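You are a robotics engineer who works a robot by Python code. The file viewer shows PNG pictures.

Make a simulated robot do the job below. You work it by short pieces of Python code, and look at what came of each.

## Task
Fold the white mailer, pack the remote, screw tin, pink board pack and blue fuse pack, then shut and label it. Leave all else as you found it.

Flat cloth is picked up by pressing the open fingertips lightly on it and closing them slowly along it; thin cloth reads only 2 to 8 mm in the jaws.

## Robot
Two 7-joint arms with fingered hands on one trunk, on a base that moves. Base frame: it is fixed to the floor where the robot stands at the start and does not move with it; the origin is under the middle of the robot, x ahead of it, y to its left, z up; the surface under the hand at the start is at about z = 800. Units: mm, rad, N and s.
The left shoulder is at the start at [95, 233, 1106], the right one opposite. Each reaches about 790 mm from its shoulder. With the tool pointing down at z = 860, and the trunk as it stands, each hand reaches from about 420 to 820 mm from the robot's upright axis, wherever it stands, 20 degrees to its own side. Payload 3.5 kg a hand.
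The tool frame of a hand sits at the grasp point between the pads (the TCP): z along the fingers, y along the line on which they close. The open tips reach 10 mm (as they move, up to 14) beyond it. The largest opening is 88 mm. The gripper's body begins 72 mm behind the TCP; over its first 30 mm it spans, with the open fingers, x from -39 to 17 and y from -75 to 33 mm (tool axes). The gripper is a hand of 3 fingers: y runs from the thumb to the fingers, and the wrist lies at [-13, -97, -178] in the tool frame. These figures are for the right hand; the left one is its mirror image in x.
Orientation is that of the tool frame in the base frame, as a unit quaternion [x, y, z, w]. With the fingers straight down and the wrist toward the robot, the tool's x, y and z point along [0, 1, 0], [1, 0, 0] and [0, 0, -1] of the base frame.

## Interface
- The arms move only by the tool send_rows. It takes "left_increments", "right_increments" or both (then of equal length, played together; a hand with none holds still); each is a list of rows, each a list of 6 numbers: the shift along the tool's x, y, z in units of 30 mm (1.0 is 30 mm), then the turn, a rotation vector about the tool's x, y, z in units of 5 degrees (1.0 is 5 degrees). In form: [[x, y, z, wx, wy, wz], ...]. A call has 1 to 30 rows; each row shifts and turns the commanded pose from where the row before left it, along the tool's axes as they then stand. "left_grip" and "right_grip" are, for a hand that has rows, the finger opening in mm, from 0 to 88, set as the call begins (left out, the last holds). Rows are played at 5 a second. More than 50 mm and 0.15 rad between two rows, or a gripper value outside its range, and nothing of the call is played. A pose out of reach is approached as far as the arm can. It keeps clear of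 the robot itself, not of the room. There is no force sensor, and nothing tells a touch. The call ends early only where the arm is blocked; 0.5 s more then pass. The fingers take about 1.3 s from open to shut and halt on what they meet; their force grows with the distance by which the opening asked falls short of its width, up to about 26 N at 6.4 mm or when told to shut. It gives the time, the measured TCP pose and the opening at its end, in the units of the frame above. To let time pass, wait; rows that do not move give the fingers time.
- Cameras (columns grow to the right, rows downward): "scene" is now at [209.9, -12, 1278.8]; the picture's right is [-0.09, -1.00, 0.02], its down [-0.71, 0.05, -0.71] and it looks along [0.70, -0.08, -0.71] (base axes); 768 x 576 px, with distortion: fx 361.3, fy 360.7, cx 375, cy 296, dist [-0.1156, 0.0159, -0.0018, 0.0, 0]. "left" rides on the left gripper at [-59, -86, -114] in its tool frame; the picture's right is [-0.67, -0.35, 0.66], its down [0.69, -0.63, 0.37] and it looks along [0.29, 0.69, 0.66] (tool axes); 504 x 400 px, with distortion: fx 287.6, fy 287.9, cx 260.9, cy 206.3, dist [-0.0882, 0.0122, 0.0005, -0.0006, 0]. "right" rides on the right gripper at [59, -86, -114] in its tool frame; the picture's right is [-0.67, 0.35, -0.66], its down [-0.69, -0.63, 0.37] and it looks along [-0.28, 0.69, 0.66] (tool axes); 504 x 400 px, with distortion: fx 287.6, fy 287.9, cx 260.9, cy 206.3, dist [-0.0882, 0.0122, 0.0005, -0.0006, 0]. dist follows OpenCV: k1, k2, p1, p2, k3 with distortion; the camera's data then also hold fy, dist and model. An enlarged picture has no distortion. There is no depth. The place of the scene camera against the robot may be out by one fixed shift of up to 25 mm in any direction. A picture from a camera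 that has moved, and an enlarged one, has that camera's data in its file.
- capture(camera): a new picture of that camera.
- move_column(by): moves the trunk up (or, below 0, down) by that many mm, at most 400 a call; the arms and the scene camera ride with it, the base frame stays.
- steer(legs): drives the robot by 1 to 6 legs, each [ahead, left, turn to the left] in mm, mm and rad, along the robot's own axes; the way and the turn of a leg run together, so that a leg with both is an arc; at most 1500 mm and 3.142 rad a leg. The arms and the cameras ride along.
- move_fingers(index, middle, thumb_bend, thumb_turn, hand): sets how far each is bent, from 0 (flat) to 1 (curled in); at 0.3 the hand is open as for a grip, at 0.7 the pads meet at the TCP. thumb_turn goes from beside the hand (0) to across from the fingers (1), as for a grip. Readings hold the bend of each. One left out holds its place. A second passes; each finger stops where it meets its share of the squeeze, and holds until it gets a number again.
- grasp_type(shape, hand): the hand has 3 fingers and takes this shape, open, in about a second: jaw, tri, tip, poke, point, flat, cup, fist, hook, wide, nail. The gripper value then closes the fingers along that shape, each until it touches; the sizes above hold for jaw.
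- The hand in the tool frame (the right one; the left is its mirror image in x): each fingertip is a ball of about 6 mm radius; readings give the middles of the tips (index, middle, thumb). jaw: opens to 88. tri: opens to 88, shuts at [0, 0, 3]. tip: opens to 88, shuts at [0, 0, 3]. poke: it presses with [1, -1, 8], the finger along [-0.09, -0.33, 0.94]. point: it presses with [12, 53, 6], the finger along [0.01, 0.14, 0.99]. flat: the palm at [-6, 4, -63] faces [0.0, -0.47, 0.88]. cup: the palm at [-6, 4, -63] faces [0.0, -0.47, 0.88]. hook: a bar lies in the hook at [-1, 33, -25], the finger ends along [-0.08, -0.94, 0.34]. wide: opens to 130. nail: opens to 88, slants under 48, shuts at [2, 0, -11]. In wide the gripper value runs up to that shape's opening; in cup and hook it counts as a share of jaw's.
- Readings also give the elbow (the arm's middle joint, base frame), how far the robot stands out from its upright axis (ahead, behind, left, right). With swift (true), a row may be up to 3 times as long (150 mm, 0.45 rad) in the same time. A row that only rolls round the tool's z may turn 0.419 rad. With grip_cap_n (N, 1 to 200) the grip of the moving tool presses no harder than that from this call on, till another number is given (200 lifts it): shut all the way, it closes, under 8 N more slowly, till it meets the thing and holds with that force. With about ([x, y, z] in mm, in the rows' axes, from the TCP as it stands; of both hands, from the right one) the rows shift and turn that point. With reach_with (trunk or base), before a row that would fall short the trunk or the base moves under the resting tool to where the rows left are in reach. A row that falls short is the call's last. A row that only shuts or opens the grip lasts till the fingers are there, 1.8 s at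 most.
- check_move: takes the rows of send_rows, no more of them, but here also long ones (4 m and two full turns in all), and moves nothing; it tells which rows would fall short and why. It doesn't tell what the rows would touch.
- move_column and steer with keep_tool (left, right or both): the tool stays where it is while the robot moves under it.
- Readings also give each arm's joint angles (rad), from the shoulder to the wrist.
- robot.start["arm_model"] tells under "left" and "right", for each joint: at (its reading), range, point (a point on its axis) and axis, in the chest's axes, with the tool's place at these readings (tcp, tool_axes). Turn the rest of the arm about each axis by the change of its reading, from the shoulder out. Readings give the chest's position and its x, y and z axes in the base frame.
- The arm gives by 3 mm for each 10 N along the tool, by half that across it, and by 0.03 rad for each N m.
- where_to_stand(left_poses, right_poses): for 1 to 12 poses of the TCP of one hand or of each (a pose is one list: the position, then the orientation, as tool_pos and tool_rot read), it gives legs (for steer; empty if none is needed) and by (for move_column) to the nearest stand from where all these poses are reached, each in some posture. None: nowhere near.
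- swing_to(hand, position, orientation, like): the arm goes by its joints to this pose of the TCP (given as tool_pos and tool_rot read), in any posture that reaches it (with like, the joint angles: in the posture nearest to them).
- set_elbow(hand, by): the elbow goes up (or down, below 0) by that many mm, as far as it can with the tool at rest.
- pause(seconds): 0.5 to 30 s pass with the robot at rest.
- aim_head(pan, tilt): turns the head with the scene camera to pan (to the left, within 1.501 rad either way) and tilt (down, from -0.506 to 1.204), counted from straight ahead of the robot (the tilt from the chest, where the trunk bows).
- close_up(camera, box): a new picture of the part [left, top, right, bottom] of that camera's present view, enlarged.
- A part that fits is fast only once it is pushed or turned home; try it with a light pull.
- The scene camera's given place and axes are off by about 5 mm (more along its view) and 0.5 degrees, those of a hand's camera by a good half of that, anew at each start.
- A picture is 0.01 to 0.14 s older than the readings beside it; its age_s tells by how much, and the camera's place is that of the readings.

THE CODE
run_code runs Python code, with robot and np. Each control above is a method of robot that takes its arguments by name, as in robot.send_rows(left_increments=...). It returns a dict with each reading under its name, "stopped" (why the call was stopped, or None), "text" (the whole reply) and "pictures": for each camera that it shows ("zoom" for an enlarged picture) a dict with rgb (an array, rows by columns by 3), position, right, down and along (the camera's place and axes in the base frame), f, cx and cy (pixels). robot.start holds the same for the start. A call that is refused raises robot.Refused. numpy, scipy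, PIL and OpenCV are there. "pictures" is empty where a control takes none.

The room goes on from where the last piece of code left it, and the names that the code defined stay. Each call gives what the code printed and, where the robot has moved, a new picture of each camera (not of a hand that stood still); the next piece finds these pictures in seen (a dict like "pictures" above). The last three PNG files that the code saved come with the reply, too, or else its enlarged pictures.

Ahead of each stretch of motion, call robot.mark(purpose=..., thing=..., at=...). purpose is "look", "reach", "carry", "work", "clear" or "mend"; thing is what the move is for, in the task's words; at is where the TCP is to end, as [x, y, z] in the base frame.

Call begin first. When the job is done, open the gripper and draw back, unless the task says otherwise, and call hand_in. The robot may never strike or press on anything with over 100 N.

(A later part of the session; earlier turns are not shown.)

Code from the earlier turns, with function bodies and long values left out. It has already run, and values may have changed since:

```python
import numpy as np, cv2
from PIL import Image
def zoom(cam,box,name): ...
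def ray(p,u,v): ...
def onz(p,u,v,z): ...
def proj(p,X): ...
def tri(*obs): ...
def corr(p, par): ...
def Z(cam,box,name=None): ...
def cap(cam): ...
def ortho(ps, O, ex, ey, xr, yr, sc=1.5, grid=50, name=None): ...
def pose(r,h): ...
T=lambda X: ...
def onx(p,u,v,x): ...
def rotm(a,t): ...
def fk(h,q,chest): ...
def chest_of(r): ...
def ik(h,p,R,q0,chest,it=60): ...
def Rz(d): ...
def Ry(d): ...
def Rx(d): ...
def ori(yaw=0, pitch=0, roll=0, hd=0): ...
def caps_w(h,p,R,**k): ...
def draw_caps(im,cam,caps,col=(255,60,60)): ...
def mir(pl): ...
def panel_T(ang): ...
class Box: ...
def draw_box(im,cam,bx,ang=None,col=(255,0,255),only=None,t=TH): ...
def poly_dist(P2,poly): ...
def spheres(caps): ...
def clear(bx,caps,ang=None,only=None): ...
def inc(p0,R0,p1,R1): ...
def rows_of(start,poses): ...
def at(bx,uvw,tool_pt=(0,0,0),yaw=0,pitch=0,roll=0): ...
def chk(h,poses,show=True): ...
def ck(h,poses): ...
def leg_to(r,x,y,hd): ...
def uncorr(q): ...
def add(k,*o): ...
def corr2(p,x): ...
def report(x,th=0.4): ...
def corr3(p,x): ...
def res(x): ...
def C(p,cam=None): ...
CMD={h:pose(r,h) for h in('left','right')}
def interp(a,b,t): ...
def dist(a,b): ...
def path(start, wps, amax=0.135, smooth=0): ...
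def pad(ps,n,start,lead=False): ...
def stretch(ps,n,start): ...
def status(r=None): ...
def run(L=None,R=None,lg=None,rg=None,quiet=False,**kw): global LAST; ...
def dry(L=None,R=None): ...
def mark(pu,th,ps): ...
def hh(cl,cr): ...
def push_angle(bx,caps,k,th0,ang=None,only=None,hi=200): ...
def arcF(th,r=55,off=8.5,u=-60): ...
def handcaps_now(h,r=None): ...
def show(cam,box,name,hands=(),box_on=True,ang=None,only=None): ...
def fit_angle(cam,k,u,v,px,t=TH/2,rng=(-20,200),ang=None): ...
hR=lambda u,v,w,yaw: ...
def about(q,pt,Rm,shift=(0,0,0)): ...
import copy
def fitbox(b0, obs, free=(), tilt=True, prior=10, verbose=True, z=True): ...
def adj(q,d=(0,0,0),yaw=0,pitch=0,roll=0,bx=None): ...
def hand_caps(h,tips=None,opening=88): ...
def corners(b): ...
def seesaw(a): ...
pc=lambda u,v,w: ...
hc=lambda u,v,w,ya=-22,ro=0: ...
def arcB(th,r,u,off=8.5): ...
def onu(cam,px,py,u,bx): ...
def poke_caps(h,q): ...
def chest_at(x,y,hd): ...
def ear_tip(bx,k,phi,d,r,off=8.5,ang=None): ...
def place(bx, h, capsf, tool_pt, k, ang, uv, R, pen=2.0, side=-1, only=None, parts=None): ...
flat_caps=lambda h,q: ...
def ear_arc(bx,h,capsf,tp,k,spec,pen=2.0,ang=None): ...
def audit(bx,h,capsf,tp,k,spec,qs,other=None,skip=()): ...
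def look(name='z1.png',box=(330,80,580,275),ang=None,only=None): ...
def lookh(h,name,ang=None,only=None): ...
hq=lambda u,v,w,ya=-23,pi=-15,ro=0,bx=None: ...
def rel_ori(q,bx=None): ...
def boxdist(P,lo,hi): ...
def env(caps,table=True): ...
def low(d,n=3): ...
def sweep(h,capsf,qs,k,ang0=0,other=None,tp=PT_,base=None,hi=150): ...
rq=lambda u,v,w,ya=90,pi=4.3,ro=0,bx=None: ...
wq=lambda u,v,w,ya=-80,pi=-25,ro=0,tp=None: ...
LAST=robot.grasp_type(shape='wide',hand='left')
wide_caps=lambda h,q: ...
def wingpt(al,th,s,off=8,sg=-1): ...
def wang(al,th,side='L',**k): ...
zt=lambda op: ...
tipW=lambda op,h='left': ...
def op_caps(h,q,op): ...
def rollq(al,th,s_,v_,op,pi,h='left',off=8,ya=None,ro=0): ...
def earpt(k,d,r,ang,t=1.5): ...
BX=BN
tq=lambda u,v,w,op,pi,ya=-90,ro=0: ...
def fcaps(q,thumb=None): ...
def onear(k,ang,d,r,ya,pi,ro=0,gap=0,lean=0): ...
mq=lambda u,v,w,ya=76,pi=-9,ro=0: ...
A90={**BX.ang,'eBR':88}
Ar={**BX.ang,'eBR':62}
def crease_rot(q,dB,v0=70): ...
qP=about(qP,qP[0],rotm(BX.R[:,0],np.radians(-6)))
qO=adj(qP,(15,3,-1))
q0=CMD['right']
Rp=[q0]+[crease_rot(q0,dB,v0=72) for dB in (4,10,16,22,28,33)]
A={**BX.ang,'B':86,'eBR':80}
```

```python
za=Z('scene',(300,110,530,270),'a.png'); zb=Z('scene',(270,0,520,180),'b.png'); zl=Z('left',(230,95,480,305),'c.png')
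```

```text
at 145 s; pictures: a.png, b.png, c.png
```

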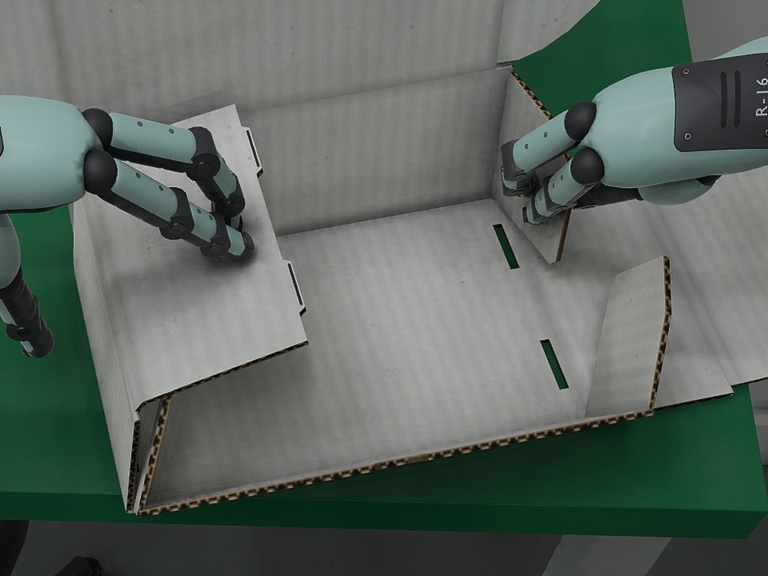

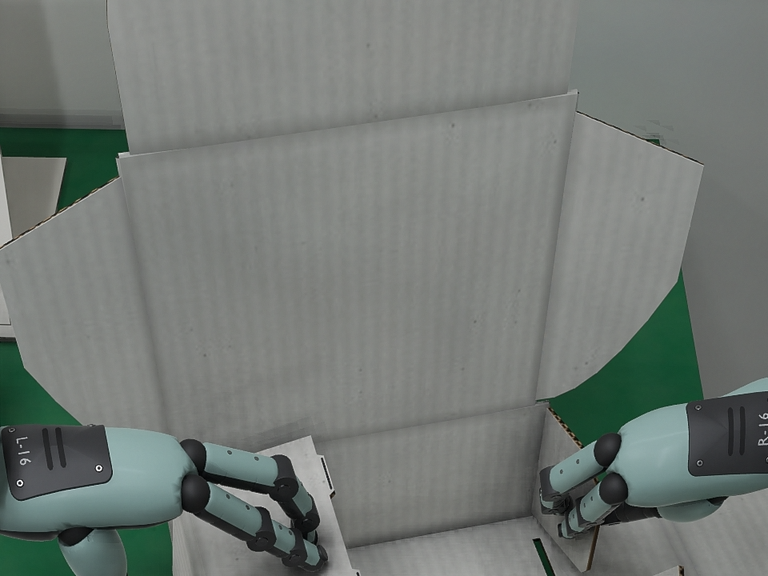

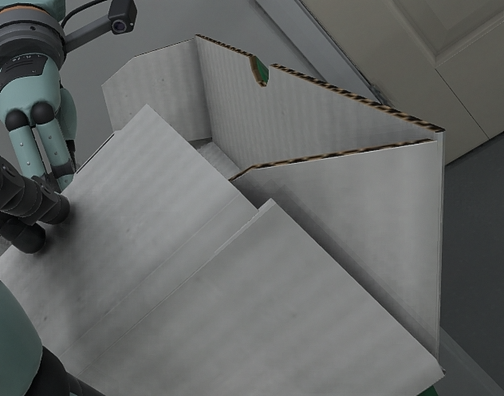

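```python
obs=[(za,'iL',-251.6,63.3,0,234,104),(za,'iL',-251.6,-63.3,0,307,341),(za,'oL',-178.8,-70.3,0,133,419),(za,'F',-105,-138,1.5,139,514),(za,'F',105,-138,1.5,652,411),(za,'base',102,51,3,497,224),(za,'base',102,22.3,3,515,268),(za,'base',102,-22.3,3,545,340),(za,'base',102,-51,3,564,388),(za,'eFR',170.3,-120.5,1.5,666,257),(za,'oR',178.8,-70.3,3,733,392),(za,'B',105,138,3,509,67),(za,'eBR',170,77,3,557,260),
(zb,'lid',98,272,3,577,92),(zb,'lid',-98,272,3,117,157),
(zl,'iL',-251.6,-63.3,0,147,104),(zl,'oL',-178.8,-70.3,0,271,198),(zl,'F',-105,-138,1.5,443,130),(zl,'F',105,-138,1.5,196,35),(zl,'eFL',-145,-133.5,1.5,252,168)]
b0=copy.deepcopy(BX); b0.ang.update(B=77,oL=99,eBR=80,F=58)
BN=fitbox(b0,obs,free=('F','B','eFL','eBR','oL','tL','iL','eFR','lid'),prior=15,tilt=False,z=False)
BN2=fitbox(b0,obs,free=('F','B','eFL','eBR','oL','tL','iL','eFR','lid'),prior=15)
for h in ('left','right'):
    p_,R_=pose(LAST,h); print([BN.b(p_+R_@t) for t in LAST[h+'_fingertips']],low(clear(BN,handcaps_now(h)),4))
```

```text
o [ 500.9 -552.1  801. ] rel [ 0.7 -0.   0. ] hd 12.7 tilt [0. 0. 0.] {'F': 57.2, 'eBR': 80.8, 'B': 77.6, 'lid': -2.8, 'dR': 22.0, 'eBL': 115.0, 'eFR': 69.2, 'oR': 0.0, 'eFL': 113.7, 'oL': 96.7, 'tL': 34.1, 'iL': 36.5}
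res [0.7 0.1 0.7 2.7 2.5 0.5 0.4 0.4 0.5 1.4 0.5 0.8 0.8 5.1 0.6 2.2 2.7 4.6 1.5 1.3]
o [ 500.4 -551.4  802.9] rel [-0.1 -0.4  1.9] hd 12.5 tilt [ 0.7 -0.1  0. ] {'F': 57.9, 'eBR': 80.6, 'B': 78.6, 'lid': -2.2, 'dR': 22.0, 'eBL': 115.0, 'eFR': 68.9, 'oR': 0.0, 'eFL': 113.1, 'oL': 97.1, 'tL': 32.7, 'iL': 38.5}
res [0.6 1.1 1.3 1.7 2.6 0.8 0.5 0.5 0.4 1.4 0.3 1.4 0.4 1.1 0.4 1.4 2.4 4.3 0.4 1.7]
[array([-48.2, -16.3,  93.6]), array([-50. ,  -2.6,  92.7]), array([-133.2,  -12.2,   54.9])] [('iL', -1.1, 'midtip'), ('oL', 23.2, 'thumbtip'), ('tL', 28.8, 'thumb'), ('eFL', 40.0, 'idxtip')]
[array([105.3,  25.5,  32.2]), array([104.1,  35.8,  38.1]), array([114.5,  29.4,  34.6])] [('eBR', -6.1, 'thumbtip'), ('base', 22.7, 'idxtip'), ('oR', 22.8, 'idxtip'), ('eFR', 26.5, 'thenar')]
at 145 s; pictures: none, as the robot has not moved
```

```python
BX=BN; BX.ang['eBL']=105
def ftq(FT,op,ya,pi,h='left',ro=0): return at(BX,FT,tipW(op,h),ya,pi,ro)
def ttof(q,op,h='left'): t=tipW(op,h); return BX.b(q[0]+q[1]@[0,-t[1],t[2]-1.2])
def ft_tt(FT,TT,h='left'):
    d=np.array(FT,float)-TT; L=np.linalg.norm(d); op=L-11
    ya=-np.degrees(np.arctan2(d[0],d[1])); pi=-np.degrees(np.arcsin(d[2]/L))
    return ftq(FT,op,ya,pi,h),op,ya,pi
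print(BX.b(CMD['left'][0]+CMD['left'][1]@tipW(80)))
OFFL=np.array([1.8,-1.5,0.5])   # command = wanted + OFFL
F0=np.array([-60,-9.5,98.5])+OFFL
seq=[((-50,-11,93),93,-89,-24),((-53,-11,96),106,-87,-23),((-56,-11,98),119,-83,-21),(F0,122,-77,-20)]+[(F0,122,y,-19) for y in (-69.5,-62,-54.5,-47,-39.5,-32,-25,-18,-13)]
Lp=[ftq(*s_) for s_ in seq]
A=wang(91,69,eFL=100)
for s_,q in zip(seq,Lp):
    c=op_caps('left',q,s_[1]); cl_=clear(BX,c,A); cl_.pop('iL'); print(s_[1:],ttof(q,s_[1]),low(cl_,2),hh(c,handcaps_now('right'))[0])
print(ck('left',Lp))
K3,op,ya_,pi_=ft_tt(F0,np.array([-84,-79,54])+OFFL); print(op,ya_,pi_,ck('left',Lp+[K3]))
```

```text
[-46.6 -11.2  91. ]
(93, -89, -24) [-145.4  -15.    51.8] [('oL', 30.3, 'thumbtip'), ('tL', 34.6, 'thumb')] 131.4
(106, -87, -23) [-160.9  -19.    51.4] [('eFL', 42.9, 'idx'), ('tL', 44.5, 'mid')] 134.8
(119, -83, -21) [-176.6  -28.1   52.5] [('eFL', 41.6, 'idx'), ('tL', 42.1, 'mid')] 138.1
(122, -77, -20) [-179.9  -41.4   54.6] [('tL', 40.4, 'mid'), ('eFL', 41.0, 'idx')] 139.5
(122, -69.5, -19) [-175.6  -57.3   56.8] [('tL', 39.9, 'mid'), ('eFL', 41.6, 'idx')] 138.6
(122, -62, -19) [-168.5  -72.3   56.8] [('tL', 39.4, 'mid'), ('eFL', 42.1, 'idx')] 137.7
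(122, -54.5, -19) [-159.6  -86.1   56.8] [('tL', 39.1, 'mid'), ('eFL', 42.8, 'idx')] 136.9
(122, -47, -19) [-148.9  -98.7   56.8] [('eFL', 36.1, 'thumb'), ('F', 37.4, 'thumb')] 136.1
(122, -39.5, -19) [-136.7 -109.8   56.8] [('eFL', 23.8, 'thumb'), ('F', 24.9, 'thumb')] 135.4
(122, -32, -19) [-123.1 -119.2   56.8] [('F', 14.7, 'thumb'), ('eFL', 15.0, 'thumbtip')] 134.8
(122, -25, -19) [-109.4 -126.3   56.8] [('F', 12.2, 'thumbtip'), ('eFL', 14.5, 'thumbtip')] 134.3
(122, -18, -19) [ -95.  -131.7   56.8] [('F', 17.1, 'thumb'), ('eFL', 20.6, 'thumb')] 133.9
(122, -13, -19) [ -84.3 -134.4   56.8] [('F', 19.8, 'thumb'), ('eFL', 27.6, 'thumb')] 133.7
every row is in reach
74.94474969420762 -19.05100873132124 -31.18308756135655 every row is in reach
at 145 s; pictures: scene
```

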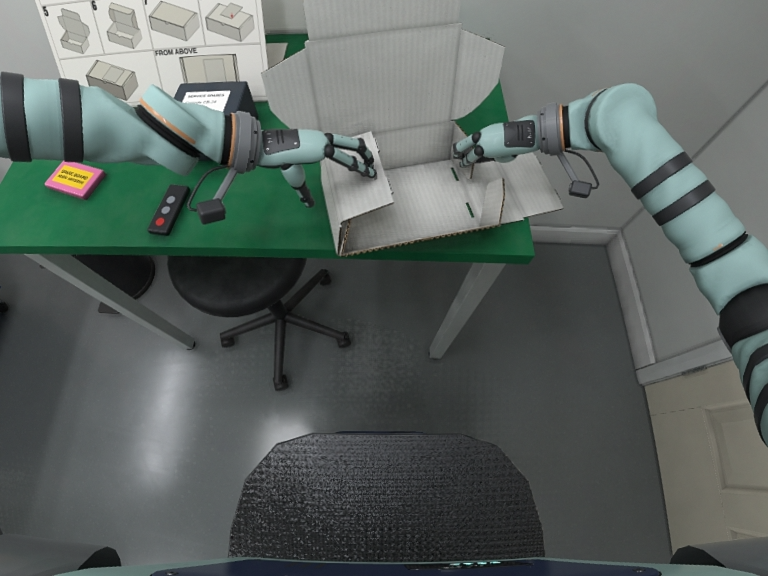

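```python
seq=[((-50,-11,93),93,-89,-24),((-53,-11,96),106,-86,-23),((-56,-11,98),118,-81,-21),(F0,118,-74,-20)]+[(F0,118,y,-20) for y in (-66.5,-59,-51.5,-44,-36.5,-29,-22,-15)]
Lp=[ftq(*s_) for s_ in seq]
mark('work','white mailer',Lp[-1])
run(L=Lp,lg=118)
look('a.png',(280,60,560,290),A,only=['oL','iL','F','B','base']); lookh('left','c.png',A,only=['oL','iL','F','B','eFL'])
p_,R_=pose(LAST,'left'); print([BX.b(p_+R_@t) for t in LAST['left_fingertips']])
```

```text
left uvw [-70.9 -65.   71. ] err [0.1 2.9 0.5] rot(deg) [ 0.1 -0.2 -0. ] open 117.6 [0.19, 0.2, 0.0, 1.0] tips [[-4.8, 64.0, -6.9], [9.2, 64.3, -5.4], [0.7, -64.4, -9.1]]
right uvw [108.7  25.9  33. ] err [2.4 0.2 2.9] rot(deg) [ 0.3 -0.6 -0.4] open 0.1 [0.71, 0.7, 0.67, 1.0] tips [[5.1, 0.7, 2.9], [-9.3, 4.5, 3.2], [-0.2, -8.4, 1.7]]
t 147.7 stopped None chest [1.2, -522.7, 1094.2]
[array([-51.4, -10.5,  99.5]), array([-64.7,  -6.1,  98.2]), array([ -88.1, -126.2,   57.4])]
at 148 s; pictures: scene, right, left, a.png, c.png
```

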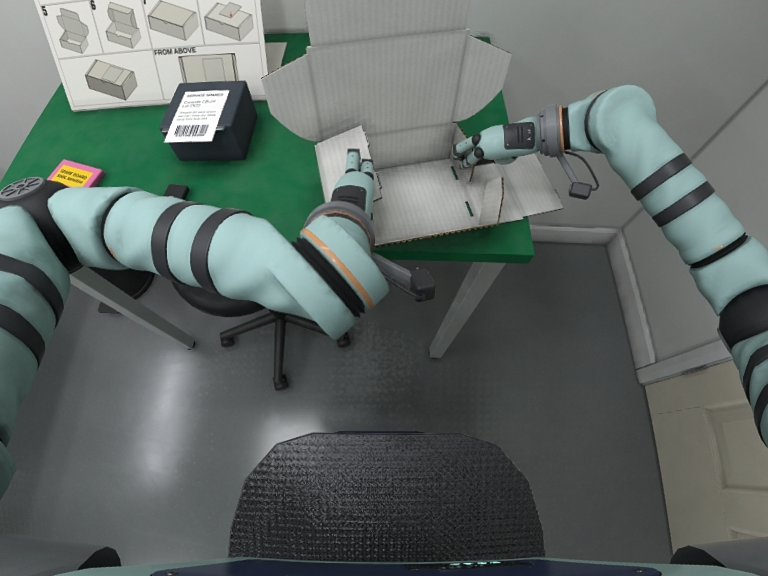

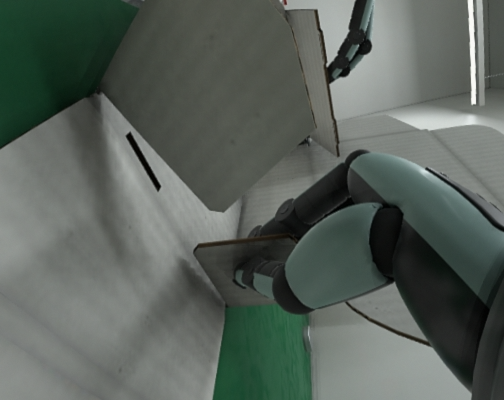

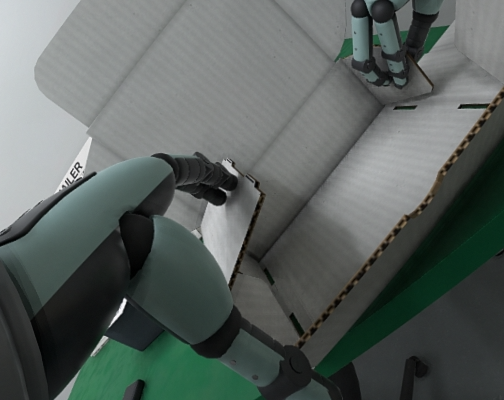

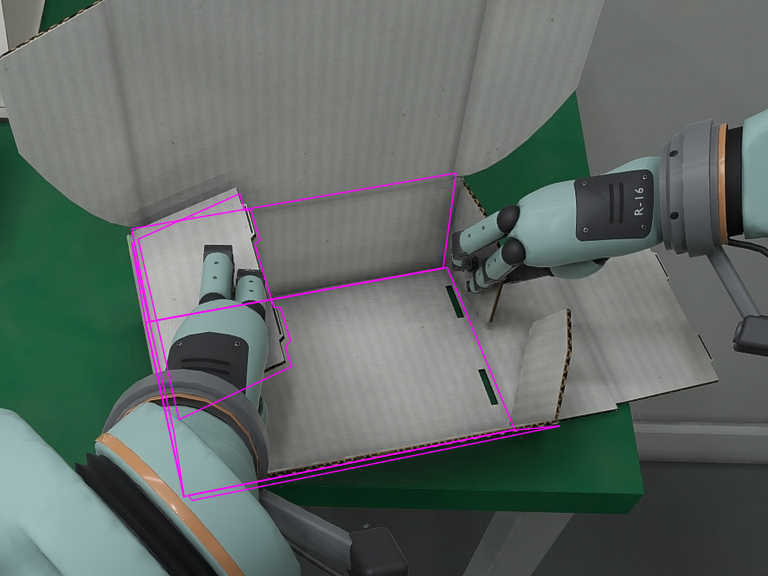

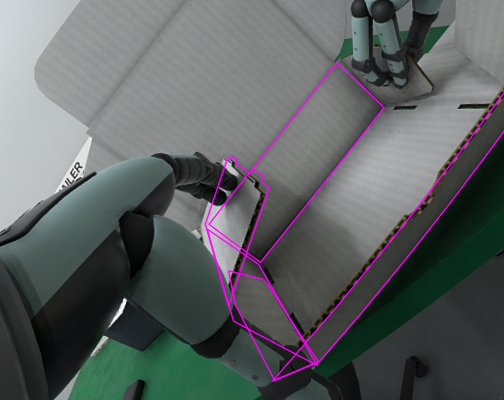

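```python
BX.ang.update(B=83,oL=88,tL=36,iL=36,eFL=95,eBL=92)
OFFL=np.array([0.5,-2.2,-0.5])
F1=np.array([-56,-8.5,97])+OFFL
def close_to(h,FT0,TT0,FT1,TT1,n=2):
    out=[]
    for t in np.linspace(0,1,n+1)[1:]:
        q,op,ya,pi=ft_tt(np.array(FT0)*(1-t)+np.array(FT1)*t,np.array(TT0)*(1-t)+np.array(TT1)*t,h); out.append(q)
    return out,op
FTc=BX.b(CMD['left'][0]+CMD['left'][1]@tipW(118)); TTc=ttof(CMD['left'],118)
T1=np.array([-86,-103,54])+OFFL; T2=np.array([-84,-78,54])+OFFL
La,op1=close_to('left',FTc,TTc,F1,T1); Lb,op2=close_to('left',F1,T1,F1,T2); print(op1,op2,ck('left',La+Lb))
mark('work','white mailer',Lb[-1])
run(L=La,lg=op1,quiet=True); p_,R_=pose(LAST,'left'); print([BX.b(p_+R_@t) for t in LAST['left_fingertips']])
run(L=Lb,lg=op2); p_,R_=pose(LAST,'left'); print([BX.b(p_+R_@t) for t in LAST['left_fingertips']])
A={**wang(90,72),'F':88}
look('a.png',(280,60,560,290),A,only=['oL','iL','F','B','base']); lookh('left','c.png',A,only=['oL','iL','F','B','eFL'])
```

```text
97.0705787899741 75.39010359989157 every row is in reach
[array([-48.8, -13.6,  96.8]), array([-61.8,  -9.8,  95. ]), array([ -82.6, -105. ,   56. ])]
left uvw [-69.7 -45.9  79. ] err [-1.6  2.3  0.5] rot(deg) [ 0.3 -0.4 -0.2] open 68.8 [0.45, 0.45, 0.34, 1.0] tips [[-2.9, 32.2, 4.0], [8.5, 33.8, 3.3], [2.7, -36.0, 3.9]]
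right uvw [108.6  26.9  34.4] err [2.2 1.3 4.3] rot(deg) [ 0.2 -0.9 -0.7] open 0.1 [0.71, 0.72, 0.67, 1.0] tips [[5.1, 0.7, 2.9], [-9.2, 1.8, 1.7], [0.2, -8.0, 1.5]]
t 149.9 stopped None chest [1.2, -524.3, 1094.0]
[array([-55.8, -19.3,  91.8]), array([-66. , -14.1,  93.2]), array([-83.1, -71.9,  57.5])]
at 151 s; pictures: scene, left, a.png, c.png
```

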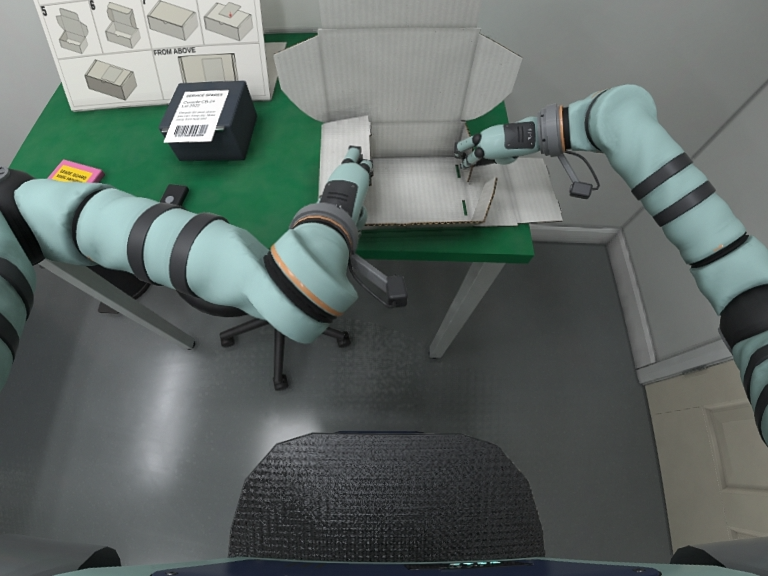

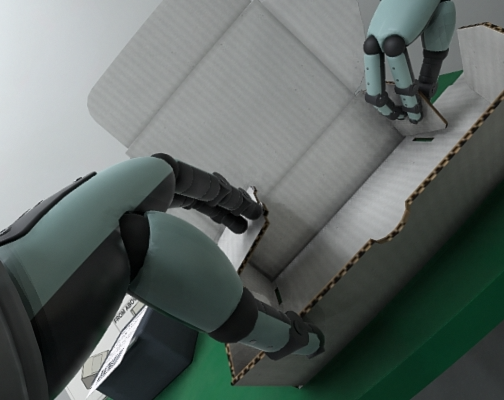

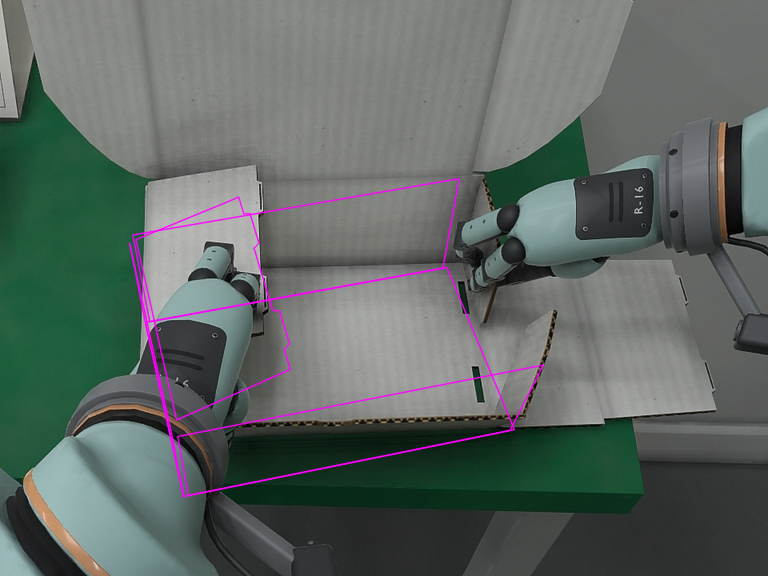

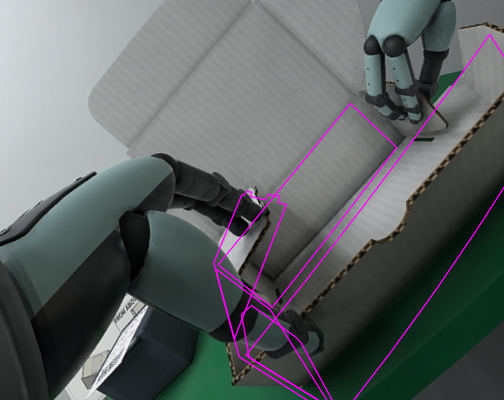

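```python
za=Z('scene',(300,100,530,272),'a.png'); zl=Z('left',(150,130,450,400),'b.png'); cl=cap('left'); cr=cap('right'); Image.fromarray(cr['rgb']).resize((1008,800),Image.LANCZOS).save('c.png')
```

```text
at 151 s; pictures: a.png, b.png, c.png
```

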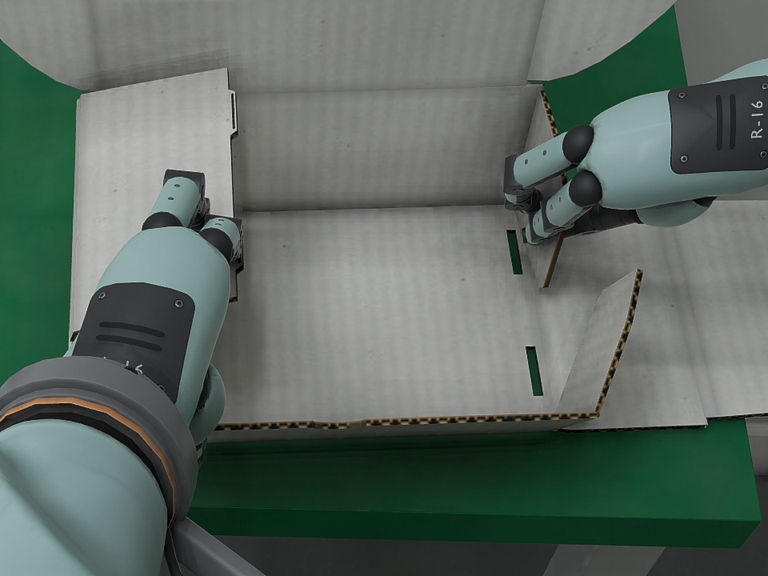

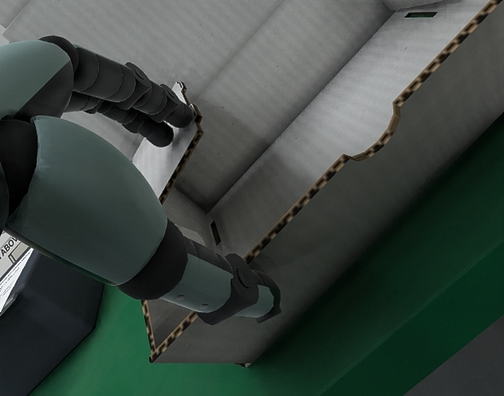

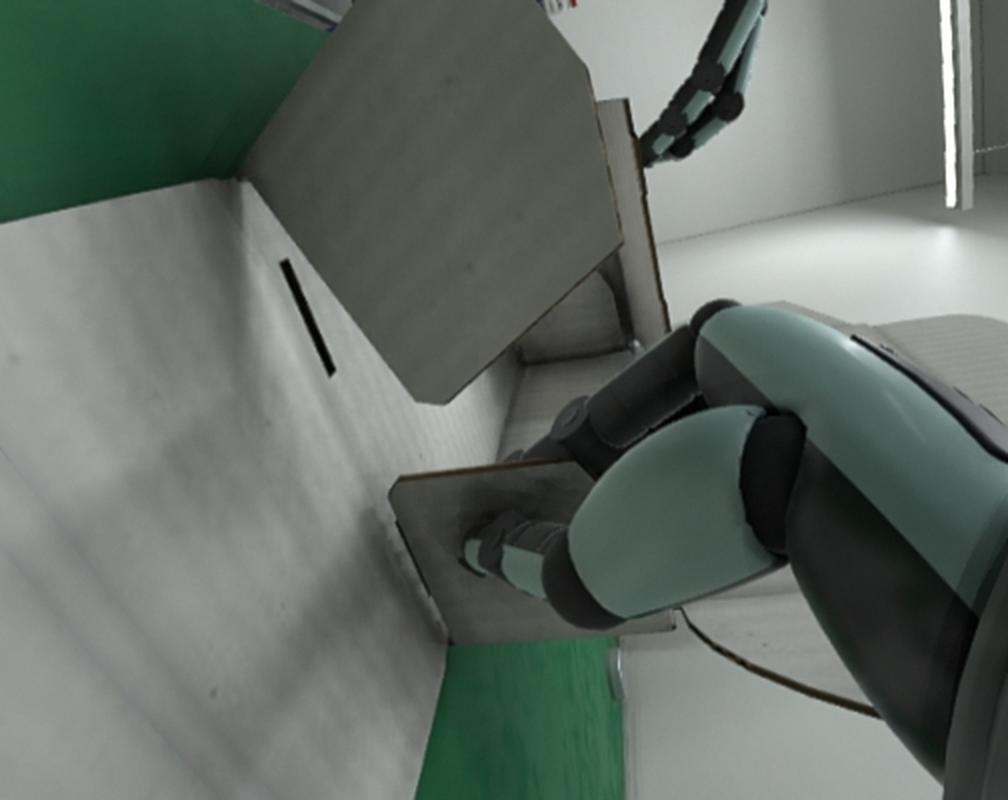

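```python
obs=[(za,'iL',-251.6,63.3,0,226,68),(za,'oL',-178.8,70.3,0,78,96),(za,'F',105,-138,1.5,597,415),(za,'base',102,51,3,511,230),(za,'base',102,22.3,3,518,274),(za,'base',102,-22.3,3,530,346),(za,'base',102,-51,3,538,395),(za,'eFR',170.3,-120.5,1.5,638,270),(za,'oR',178.8,-70.3,3,706,424),(za,'B',105,138,3,540,85),(za,'eBR',170,77,3,544,286),(za,'iL',-255,-48,0,233,301),
(zl,'F',-105,-138,1.5,152,360),(zl,'base',102,22.3,3,436,15),(zl,'base',-102,51,3,213,222),(zl,'oL',-108,-70.3,0,249,367),
(cr,'base',102,-51,3,285/2,261/2),(cr,'base',102,-22.3,3,333/2,375/2),(cr,'iL',-251.6,-63.3,1.5,627/2,99/2),(cr,'eFR',170.3,-120.5,0,622/2,243/2)]
b0=Box(BX.o+[22,0,0],2); b0.ang=dict(BX.ang); b0.ang['F']=65
BN=fitbox(b0,obs,free=('F','B','eBR','oL','tL','iL','eFR'),prior=15,tilt=False,z=False)
for h in ('left','right'):
    p_,R_=pose(LAST,h); print([BN.b(p_+R_@t) for t in LAST[h+'_fingertips']],low(clear(BN,handcaps_now(h)),4),rel_ori((p_,R_),BN))
BXp=BX; BX=BN
Ts=panel_T(BX.ang); p_,R_=pose(LAST,'left')
for t in LAST['left_fingertips'][:2]: print('on iL',(BX.b(p_+R_@t)-Ts['iL'][1])@Ts['iL'][0])
look('a.png',(280,60,560,290),only=['oL','iL','F','B','base']); lookh('left','c.png',only=['oL','iL','F','B','eFL'])
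```

```text
o [ 522.3 -549.5  801. ] rel [-2.6 -0.4  0. ] hd 2.1 tilt [0. 0. 0.] {'F': 59.9, 'eBR': 83.9, 'B': 84.7, 'lid': -2.8, 'dR': 22.0, 'eBL': 92.0, 'eFR': 69.4, 'oR': 0.0, 'eFL': 95.0, 'oL': 89.7, 'tL': 20.7, 'iL': 56.8}
res [ 0.9  4.6  2.2  1.3  1.1  1.1  1.1  1.5  0.9  1.3  0.6 15.2  5.5  5.5  3.3  5.8  1.1  0.9  0.5  0.7]
[array([-49.5, -50.8,  91.8]), array([-60.5, -47.5,  93.2]), array([ -66.7, -107.4,   57.5])] [('iL', -6.1, 'idxtip'), ('F', -3.7, 'thumbtip'), ('eFL', 29.6, 'thumb'), ('tL', 40.6, 'midtip')] [-11.5 -30.3  -0.3]
[array([101.9,  21.4,  29.9]), array([101.4,  33.5,  37.7]), array([110.6,  26.4,  30.6])] [('eBR', -6.5, 'thumbtip'), ('base', 20.4, 'idxtip'), ('oR', 21.1, 'idxtip'), ('eFR', 26.2, 'palm')] [ 98.8 -17.9 -28.4]
on iL [-242.3  -50.8   -0.4]
on iL [-231.9  -47.5   -4.1]
at 151 s; pictures: a.png, c.png
```

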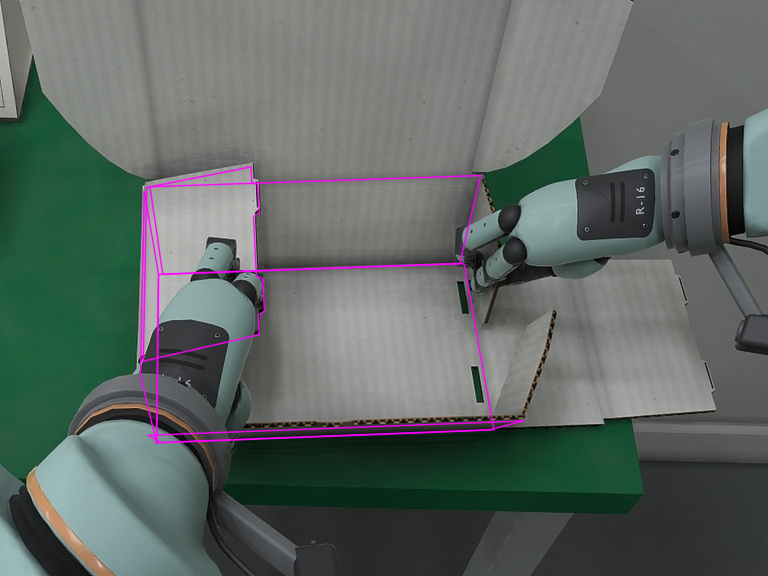

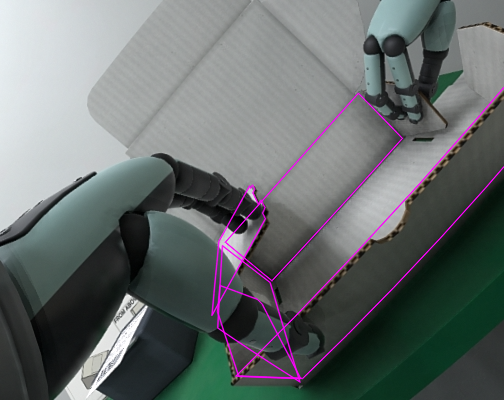

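```python
BX.ang.update(F=61,oL=90,tL=35,iL=40)
def tipsb(h): p_,R_=pose(LAST,h); return np.array([BX.b(p_+R_@t) for t in LAST[h+'_fingertips']])
def cmd_err(h): return (pose(LAST,h)[0]-CMD[h][0])@BX.R
print(cmd_err('left'),cmd_err('right'))
Lp=[adj(CMD['left'],(0,0,-4)),adj(CMD['left'],(0,1,-8))]
Rp=[crease_rot(CMD['right'],2.5),crease_rot(CMD['right'],5)]
print(low(clear(BX,op_caps('right',Rp[-1],2)),5))
mark('work','white mailer',Lp[-1])
run(L=Lp,R=Rp); print(tipsb('left'))
look('a.png',(280,60,560,290),only=['oL','iL','F','B','base']); zl=Z('left',(150,130,450,400),'b.png')
```

```text
[-2.   1.9  0.5] [2.  1.6 4.3]
[('eBR', -7.5, 'thumb'), ('eFR', 11.3, 'palm'), ('base', 12.9, 'thumbtip'), ('oR', 12.9, 'thumbtip'), ('iR', 30.1, 'cam')]
left uvw [-55.8 -76.4  71.4] err [0.5 3.9 0.9] rot(deg) [ 0.6 -0.3 -0. ] open 75.6 [0.34, 0.35, 0.35, 0.98] tips [[-4.6, 46.1, 1.8], [8.5, 45.1, 3.0], [-0.4, -44.1, 2.9]]
right uvw [104.6  21.9  29.4] err [2.9 1.  3.5] rot(deg) [ 0.3 -0.7 -0.9] open 0.1 [0.71, 0.71, 0.67, 1.0] tips [[5.1, 0.7, 2.9], [-9.2, 1.8, 1.7], [0.2, -8.0, 1.5]]
t 151.5 stopped None chest [1.5, -523.8, 1093.9]
[[ -43.3  -37.5   93.2]
 [ -56.2  -35.1   91.6]
 [ -62.6 -112.3   46.6]]
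at 151 s; pictures: scene, right, left, a.png, b.png
```

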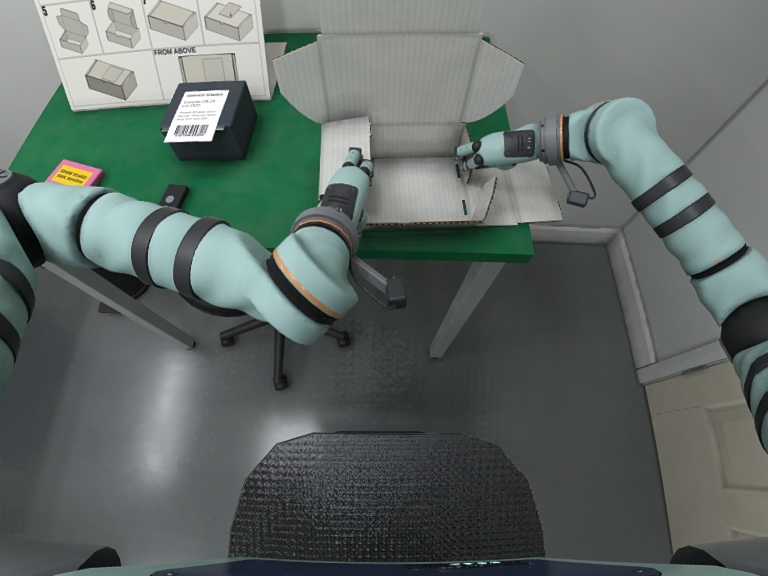

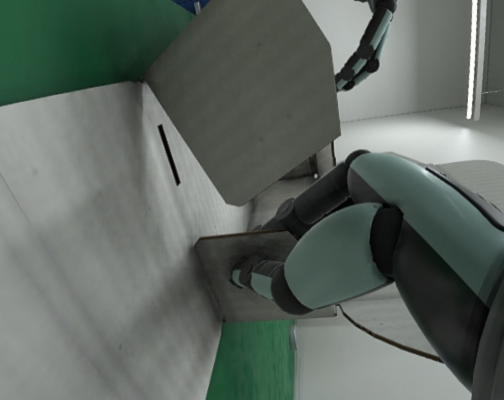

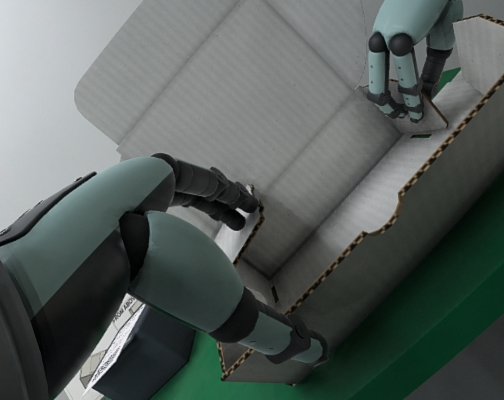

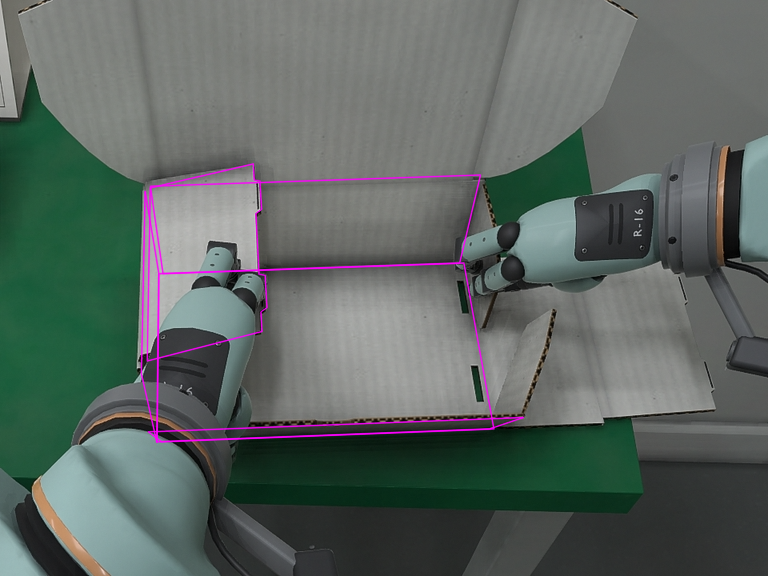

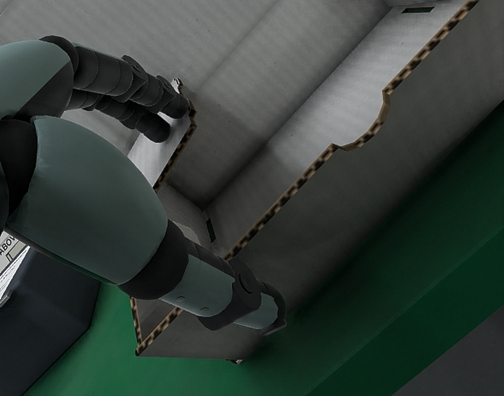

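```python
mark('work','white mailer',adj(CMD['left'],(-1,0,-4)))
run(L=[adj(CMD['left'],(-1,0,-4))]); print(tipsb('left'))
LAST=robot.move_fingers(thumb_bend=0.47,hand='left'); status(); print(tipsb('left'))
look('a.png',(280,60,560,290),only=['oL','iL','F','B','base']); zl=Z('left',(150,130,450,400),'b.png')
```

```text
left uvw [-56.1 -77.7  69.4] err [1.2 2.7 2.9] rot(deg) [ 1.1 -0.5 -0.3] open 77.3 [0.34, 0.34, 0.35, 0.98] tips [[-5.0, 46.2, 3.0], [8.5, 45.1, 3.0], [-0.4, -44.1, 2.9]]
right uvw [104.7  21.7  29.2] err [3.  0.8 3.3] rot(deg) [ 0.3 -0.8 -0.8] open 0.1 [0.71, 0.71, 0.67, 1.0] tips [[5.1, 0.7, 2.9], [-9.2, 1.8, 1.7], [0.2, -8.0, 1.5]]
t 152.4 stopped None chest [1.1, -523.9, 1094.0]
[[ -43.1  -38.4   90.7]
 [ -56.5  -36.6   90.1]
 [ -62.9 -113.3   44.2]]
left uvw [-56.5 -78.2  69.1] err [0.9 2.2 2.6] rot(deg) [ 1.1 -0.5 -0.2] open 63.4 [0.34, 0.34, 0.54, 0.98] tips [[-5.0, 46.2, 3.0], [9.0, 46.1, 2.8], [-3.6, -32.4, 2.2]]
right uvw [104.7  21.6  29.1] err [3.  0.7 3.2] rot(deg) [ 0.3 -0.8 -0.8] open 0.1 [0.71, 0.71, 0.67, 1.0] tips [[5.1, 0.7, 2.9], [-9.2, 1.8, 1.7], [0.2, -8.0, 1.5]]
t 153.8 stopped None chest [1.0, -523.8, 1093.9]
[[ -43.4  -38.9   90.3]
 [ -57.1  -36.2   90.4]
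 [ -58.2 -105.    50.6]]
at 154 s; pictures: scene, left, a.png, b.png
```

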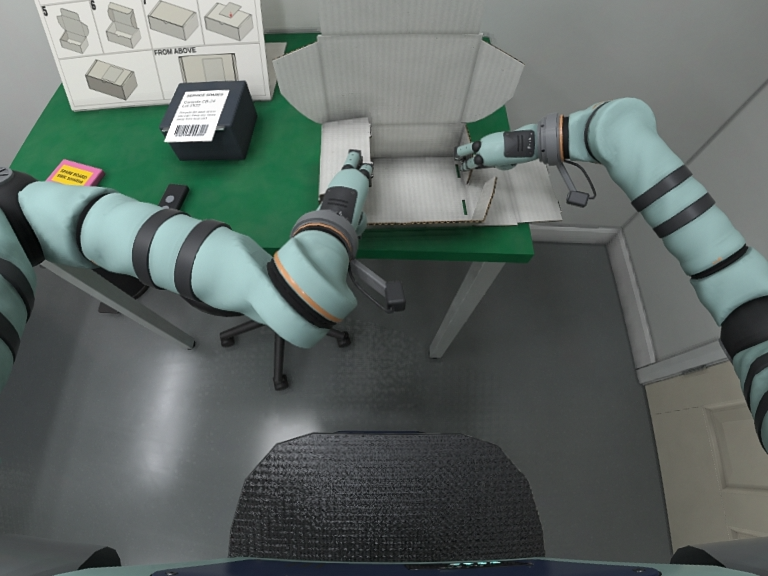

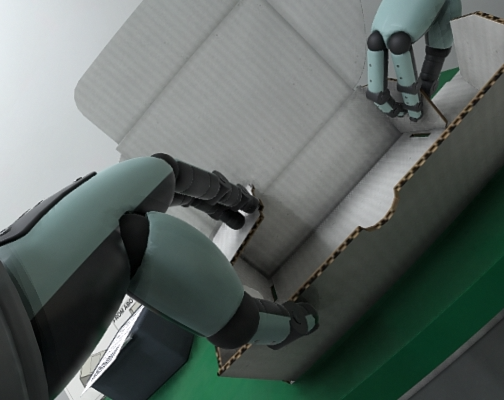

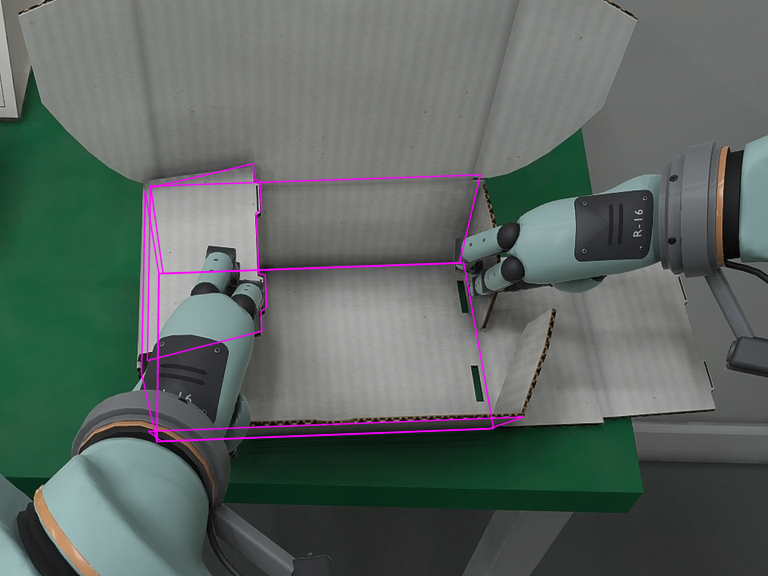

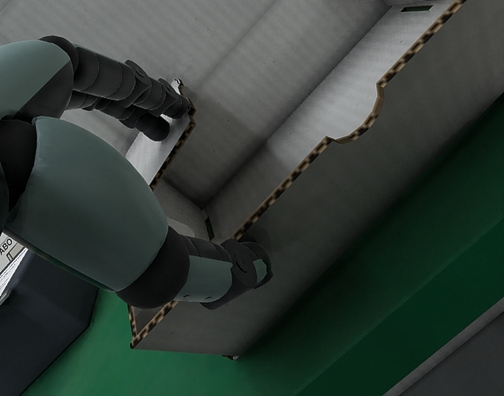

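```python
LAST=robot.move_fingers(thumb_bend=0.6,hand='left'); status(); print(tipsb('left')); print(LAST['text'][:200])
look('a.png',(280,60,560,290),only=['oL','iL','F','B','base']); zl=Z('left',(150,130,450,400),'b.png')
```

```text
left uvw [-56.2 -79.2  69.6] err [1.1 1.2 3.1] rot(deg) [ 0.7 -0.4 -0.3] open 61.8 [0.33, 0.33, 0.4, 0.98] tips [[-4.9, 46.5, 3.2], [10.0, 47.1, 3.0], [-2.7, -29.5, 3.3]]
right uvw [105.1  21.5  29.2] err [3.4 0.6 3.3] rot(deg) [ 0.3 -0.8 -1. ] open 0.1 [0.71, 0.71, 0.67, 1.0] tips [[5.1, 0.7, 2.9], [-7.6, 1.6, 2.0], [0.2, -8.0, 1.5]]
t 154.7 stopped None chest [1.2, -524.0, 1094.0]
[[ -43.   -39.4   90.6]
 [ -57.5  -36.    91. ]
 [ -58.3 -103.    51.7]]
time: 154.7
left_tool_pos: [441.1, -496.3, 870.6]
left_tool_rot: [0.736, 0.623, 0.169, 0.203]
left_opening: 61.8
left_shape: fingers
left_bend: [0.33, 0.33, 0.4, 0.98]
left_fingertips: [[-4.9, 46.5, 3
at 155 s; pictures: scene, a.png, b.png
```

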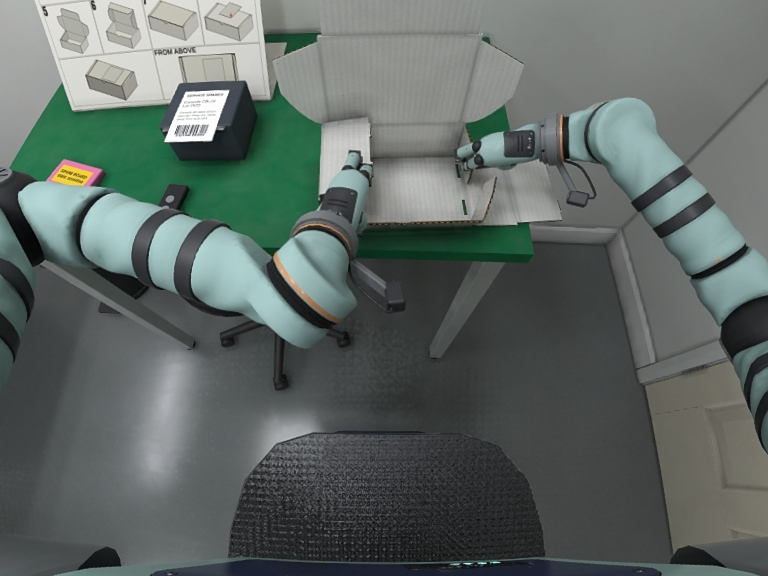

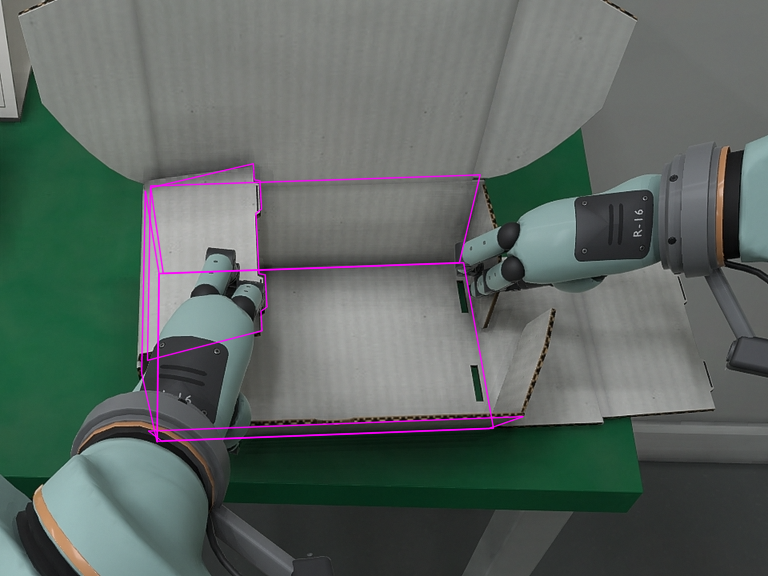

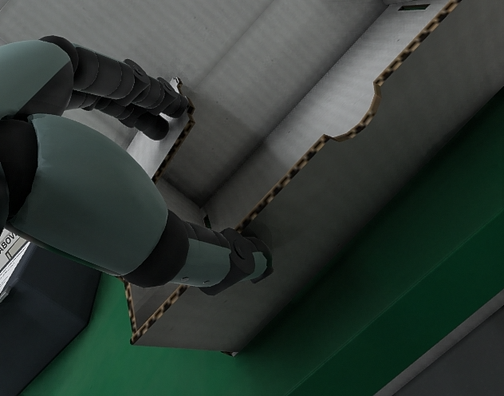

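```python
Lp=[adj(CMD['left'],(0,0.5*i,1.2*i)) for i in (1,2,3,3)]
mark('work','white mailer',Lp[-1])
run(L=Lp); print(tipsb('left'))
look('a.png',(280,60,560,290),only=['oL','iL','F','B','base']); zl=Z('left',(150,130,450,400),'b.png')
```

```text
left uvw [-56.5 -78.2  71.2] err [0.9 0.7 1.1] rot(deg) [ 0.4 -0.2 -0.1] open 61.1 [0.34, 0.34, 0.39, 0.98] tips [[-4.9, 46.3, 3.7], [10.1, 46.8, 3.9], [-1.7, -30.6, 4.6]]
right uvw [104.4  21.7  29.1] err [2.7 0.8 3.2] rot(deg) [ 0.6 -0.8 -0.9] open 0.1 [0.71, 0.71, 0.66, 1.0] tips [[5.1, 0.7, 2.9], [-7.6, 1.6, 2.0], [0.2, -8.0, 1.5]]
t 155.5 stopped None chest [1.6, -524.2, 1094.4]
[[ -43.4  -38.1   91.4]
 [ -58.   -34.6   91.4]
 [ -59.6 -102.2   51.8]]
at 156 s; pictures: scene, a.png, b.png
```

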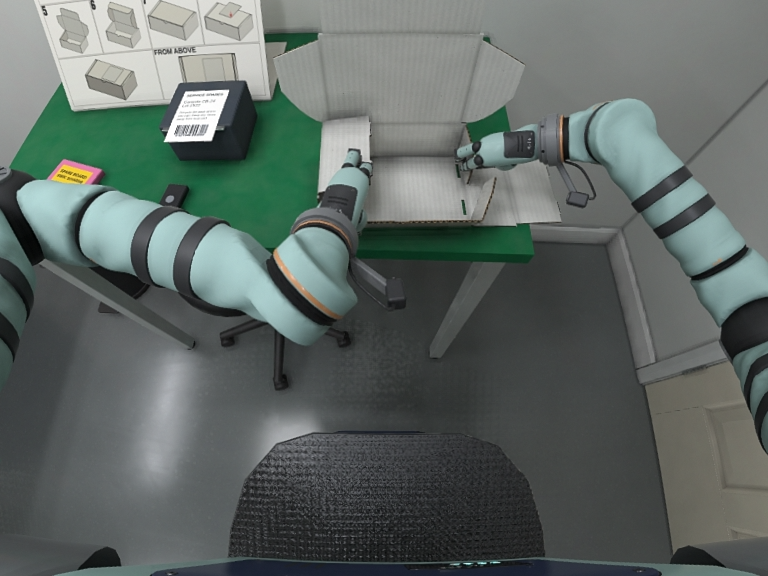

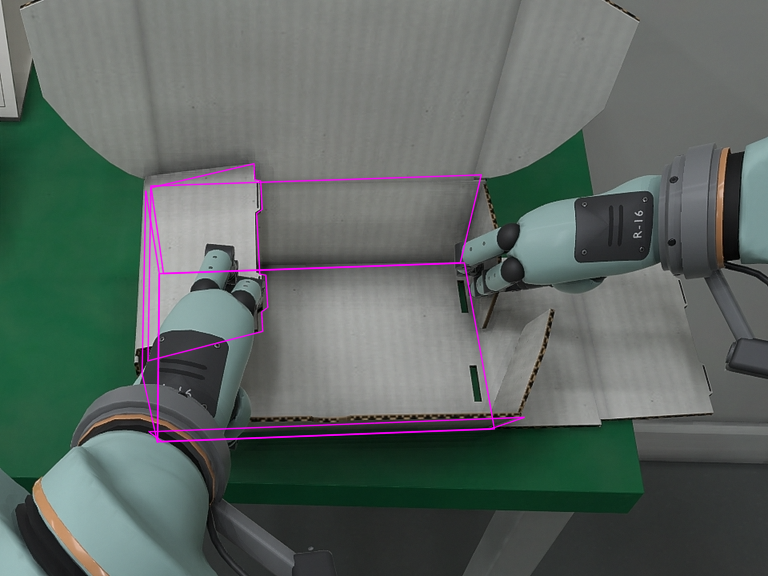

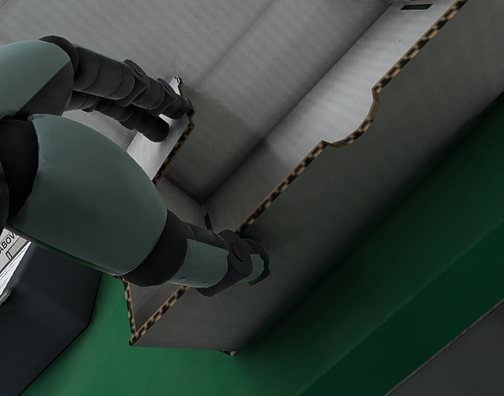

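```python
za=Z('scene',(305,165,365,210),'a.png'); zr=Z('right',(215,0,395,230),'b.png'); zl=Z('left',(200,180,340,390),'c.png')
```

```text
at 156 s; pictures: a.png, b.png, c.png
```

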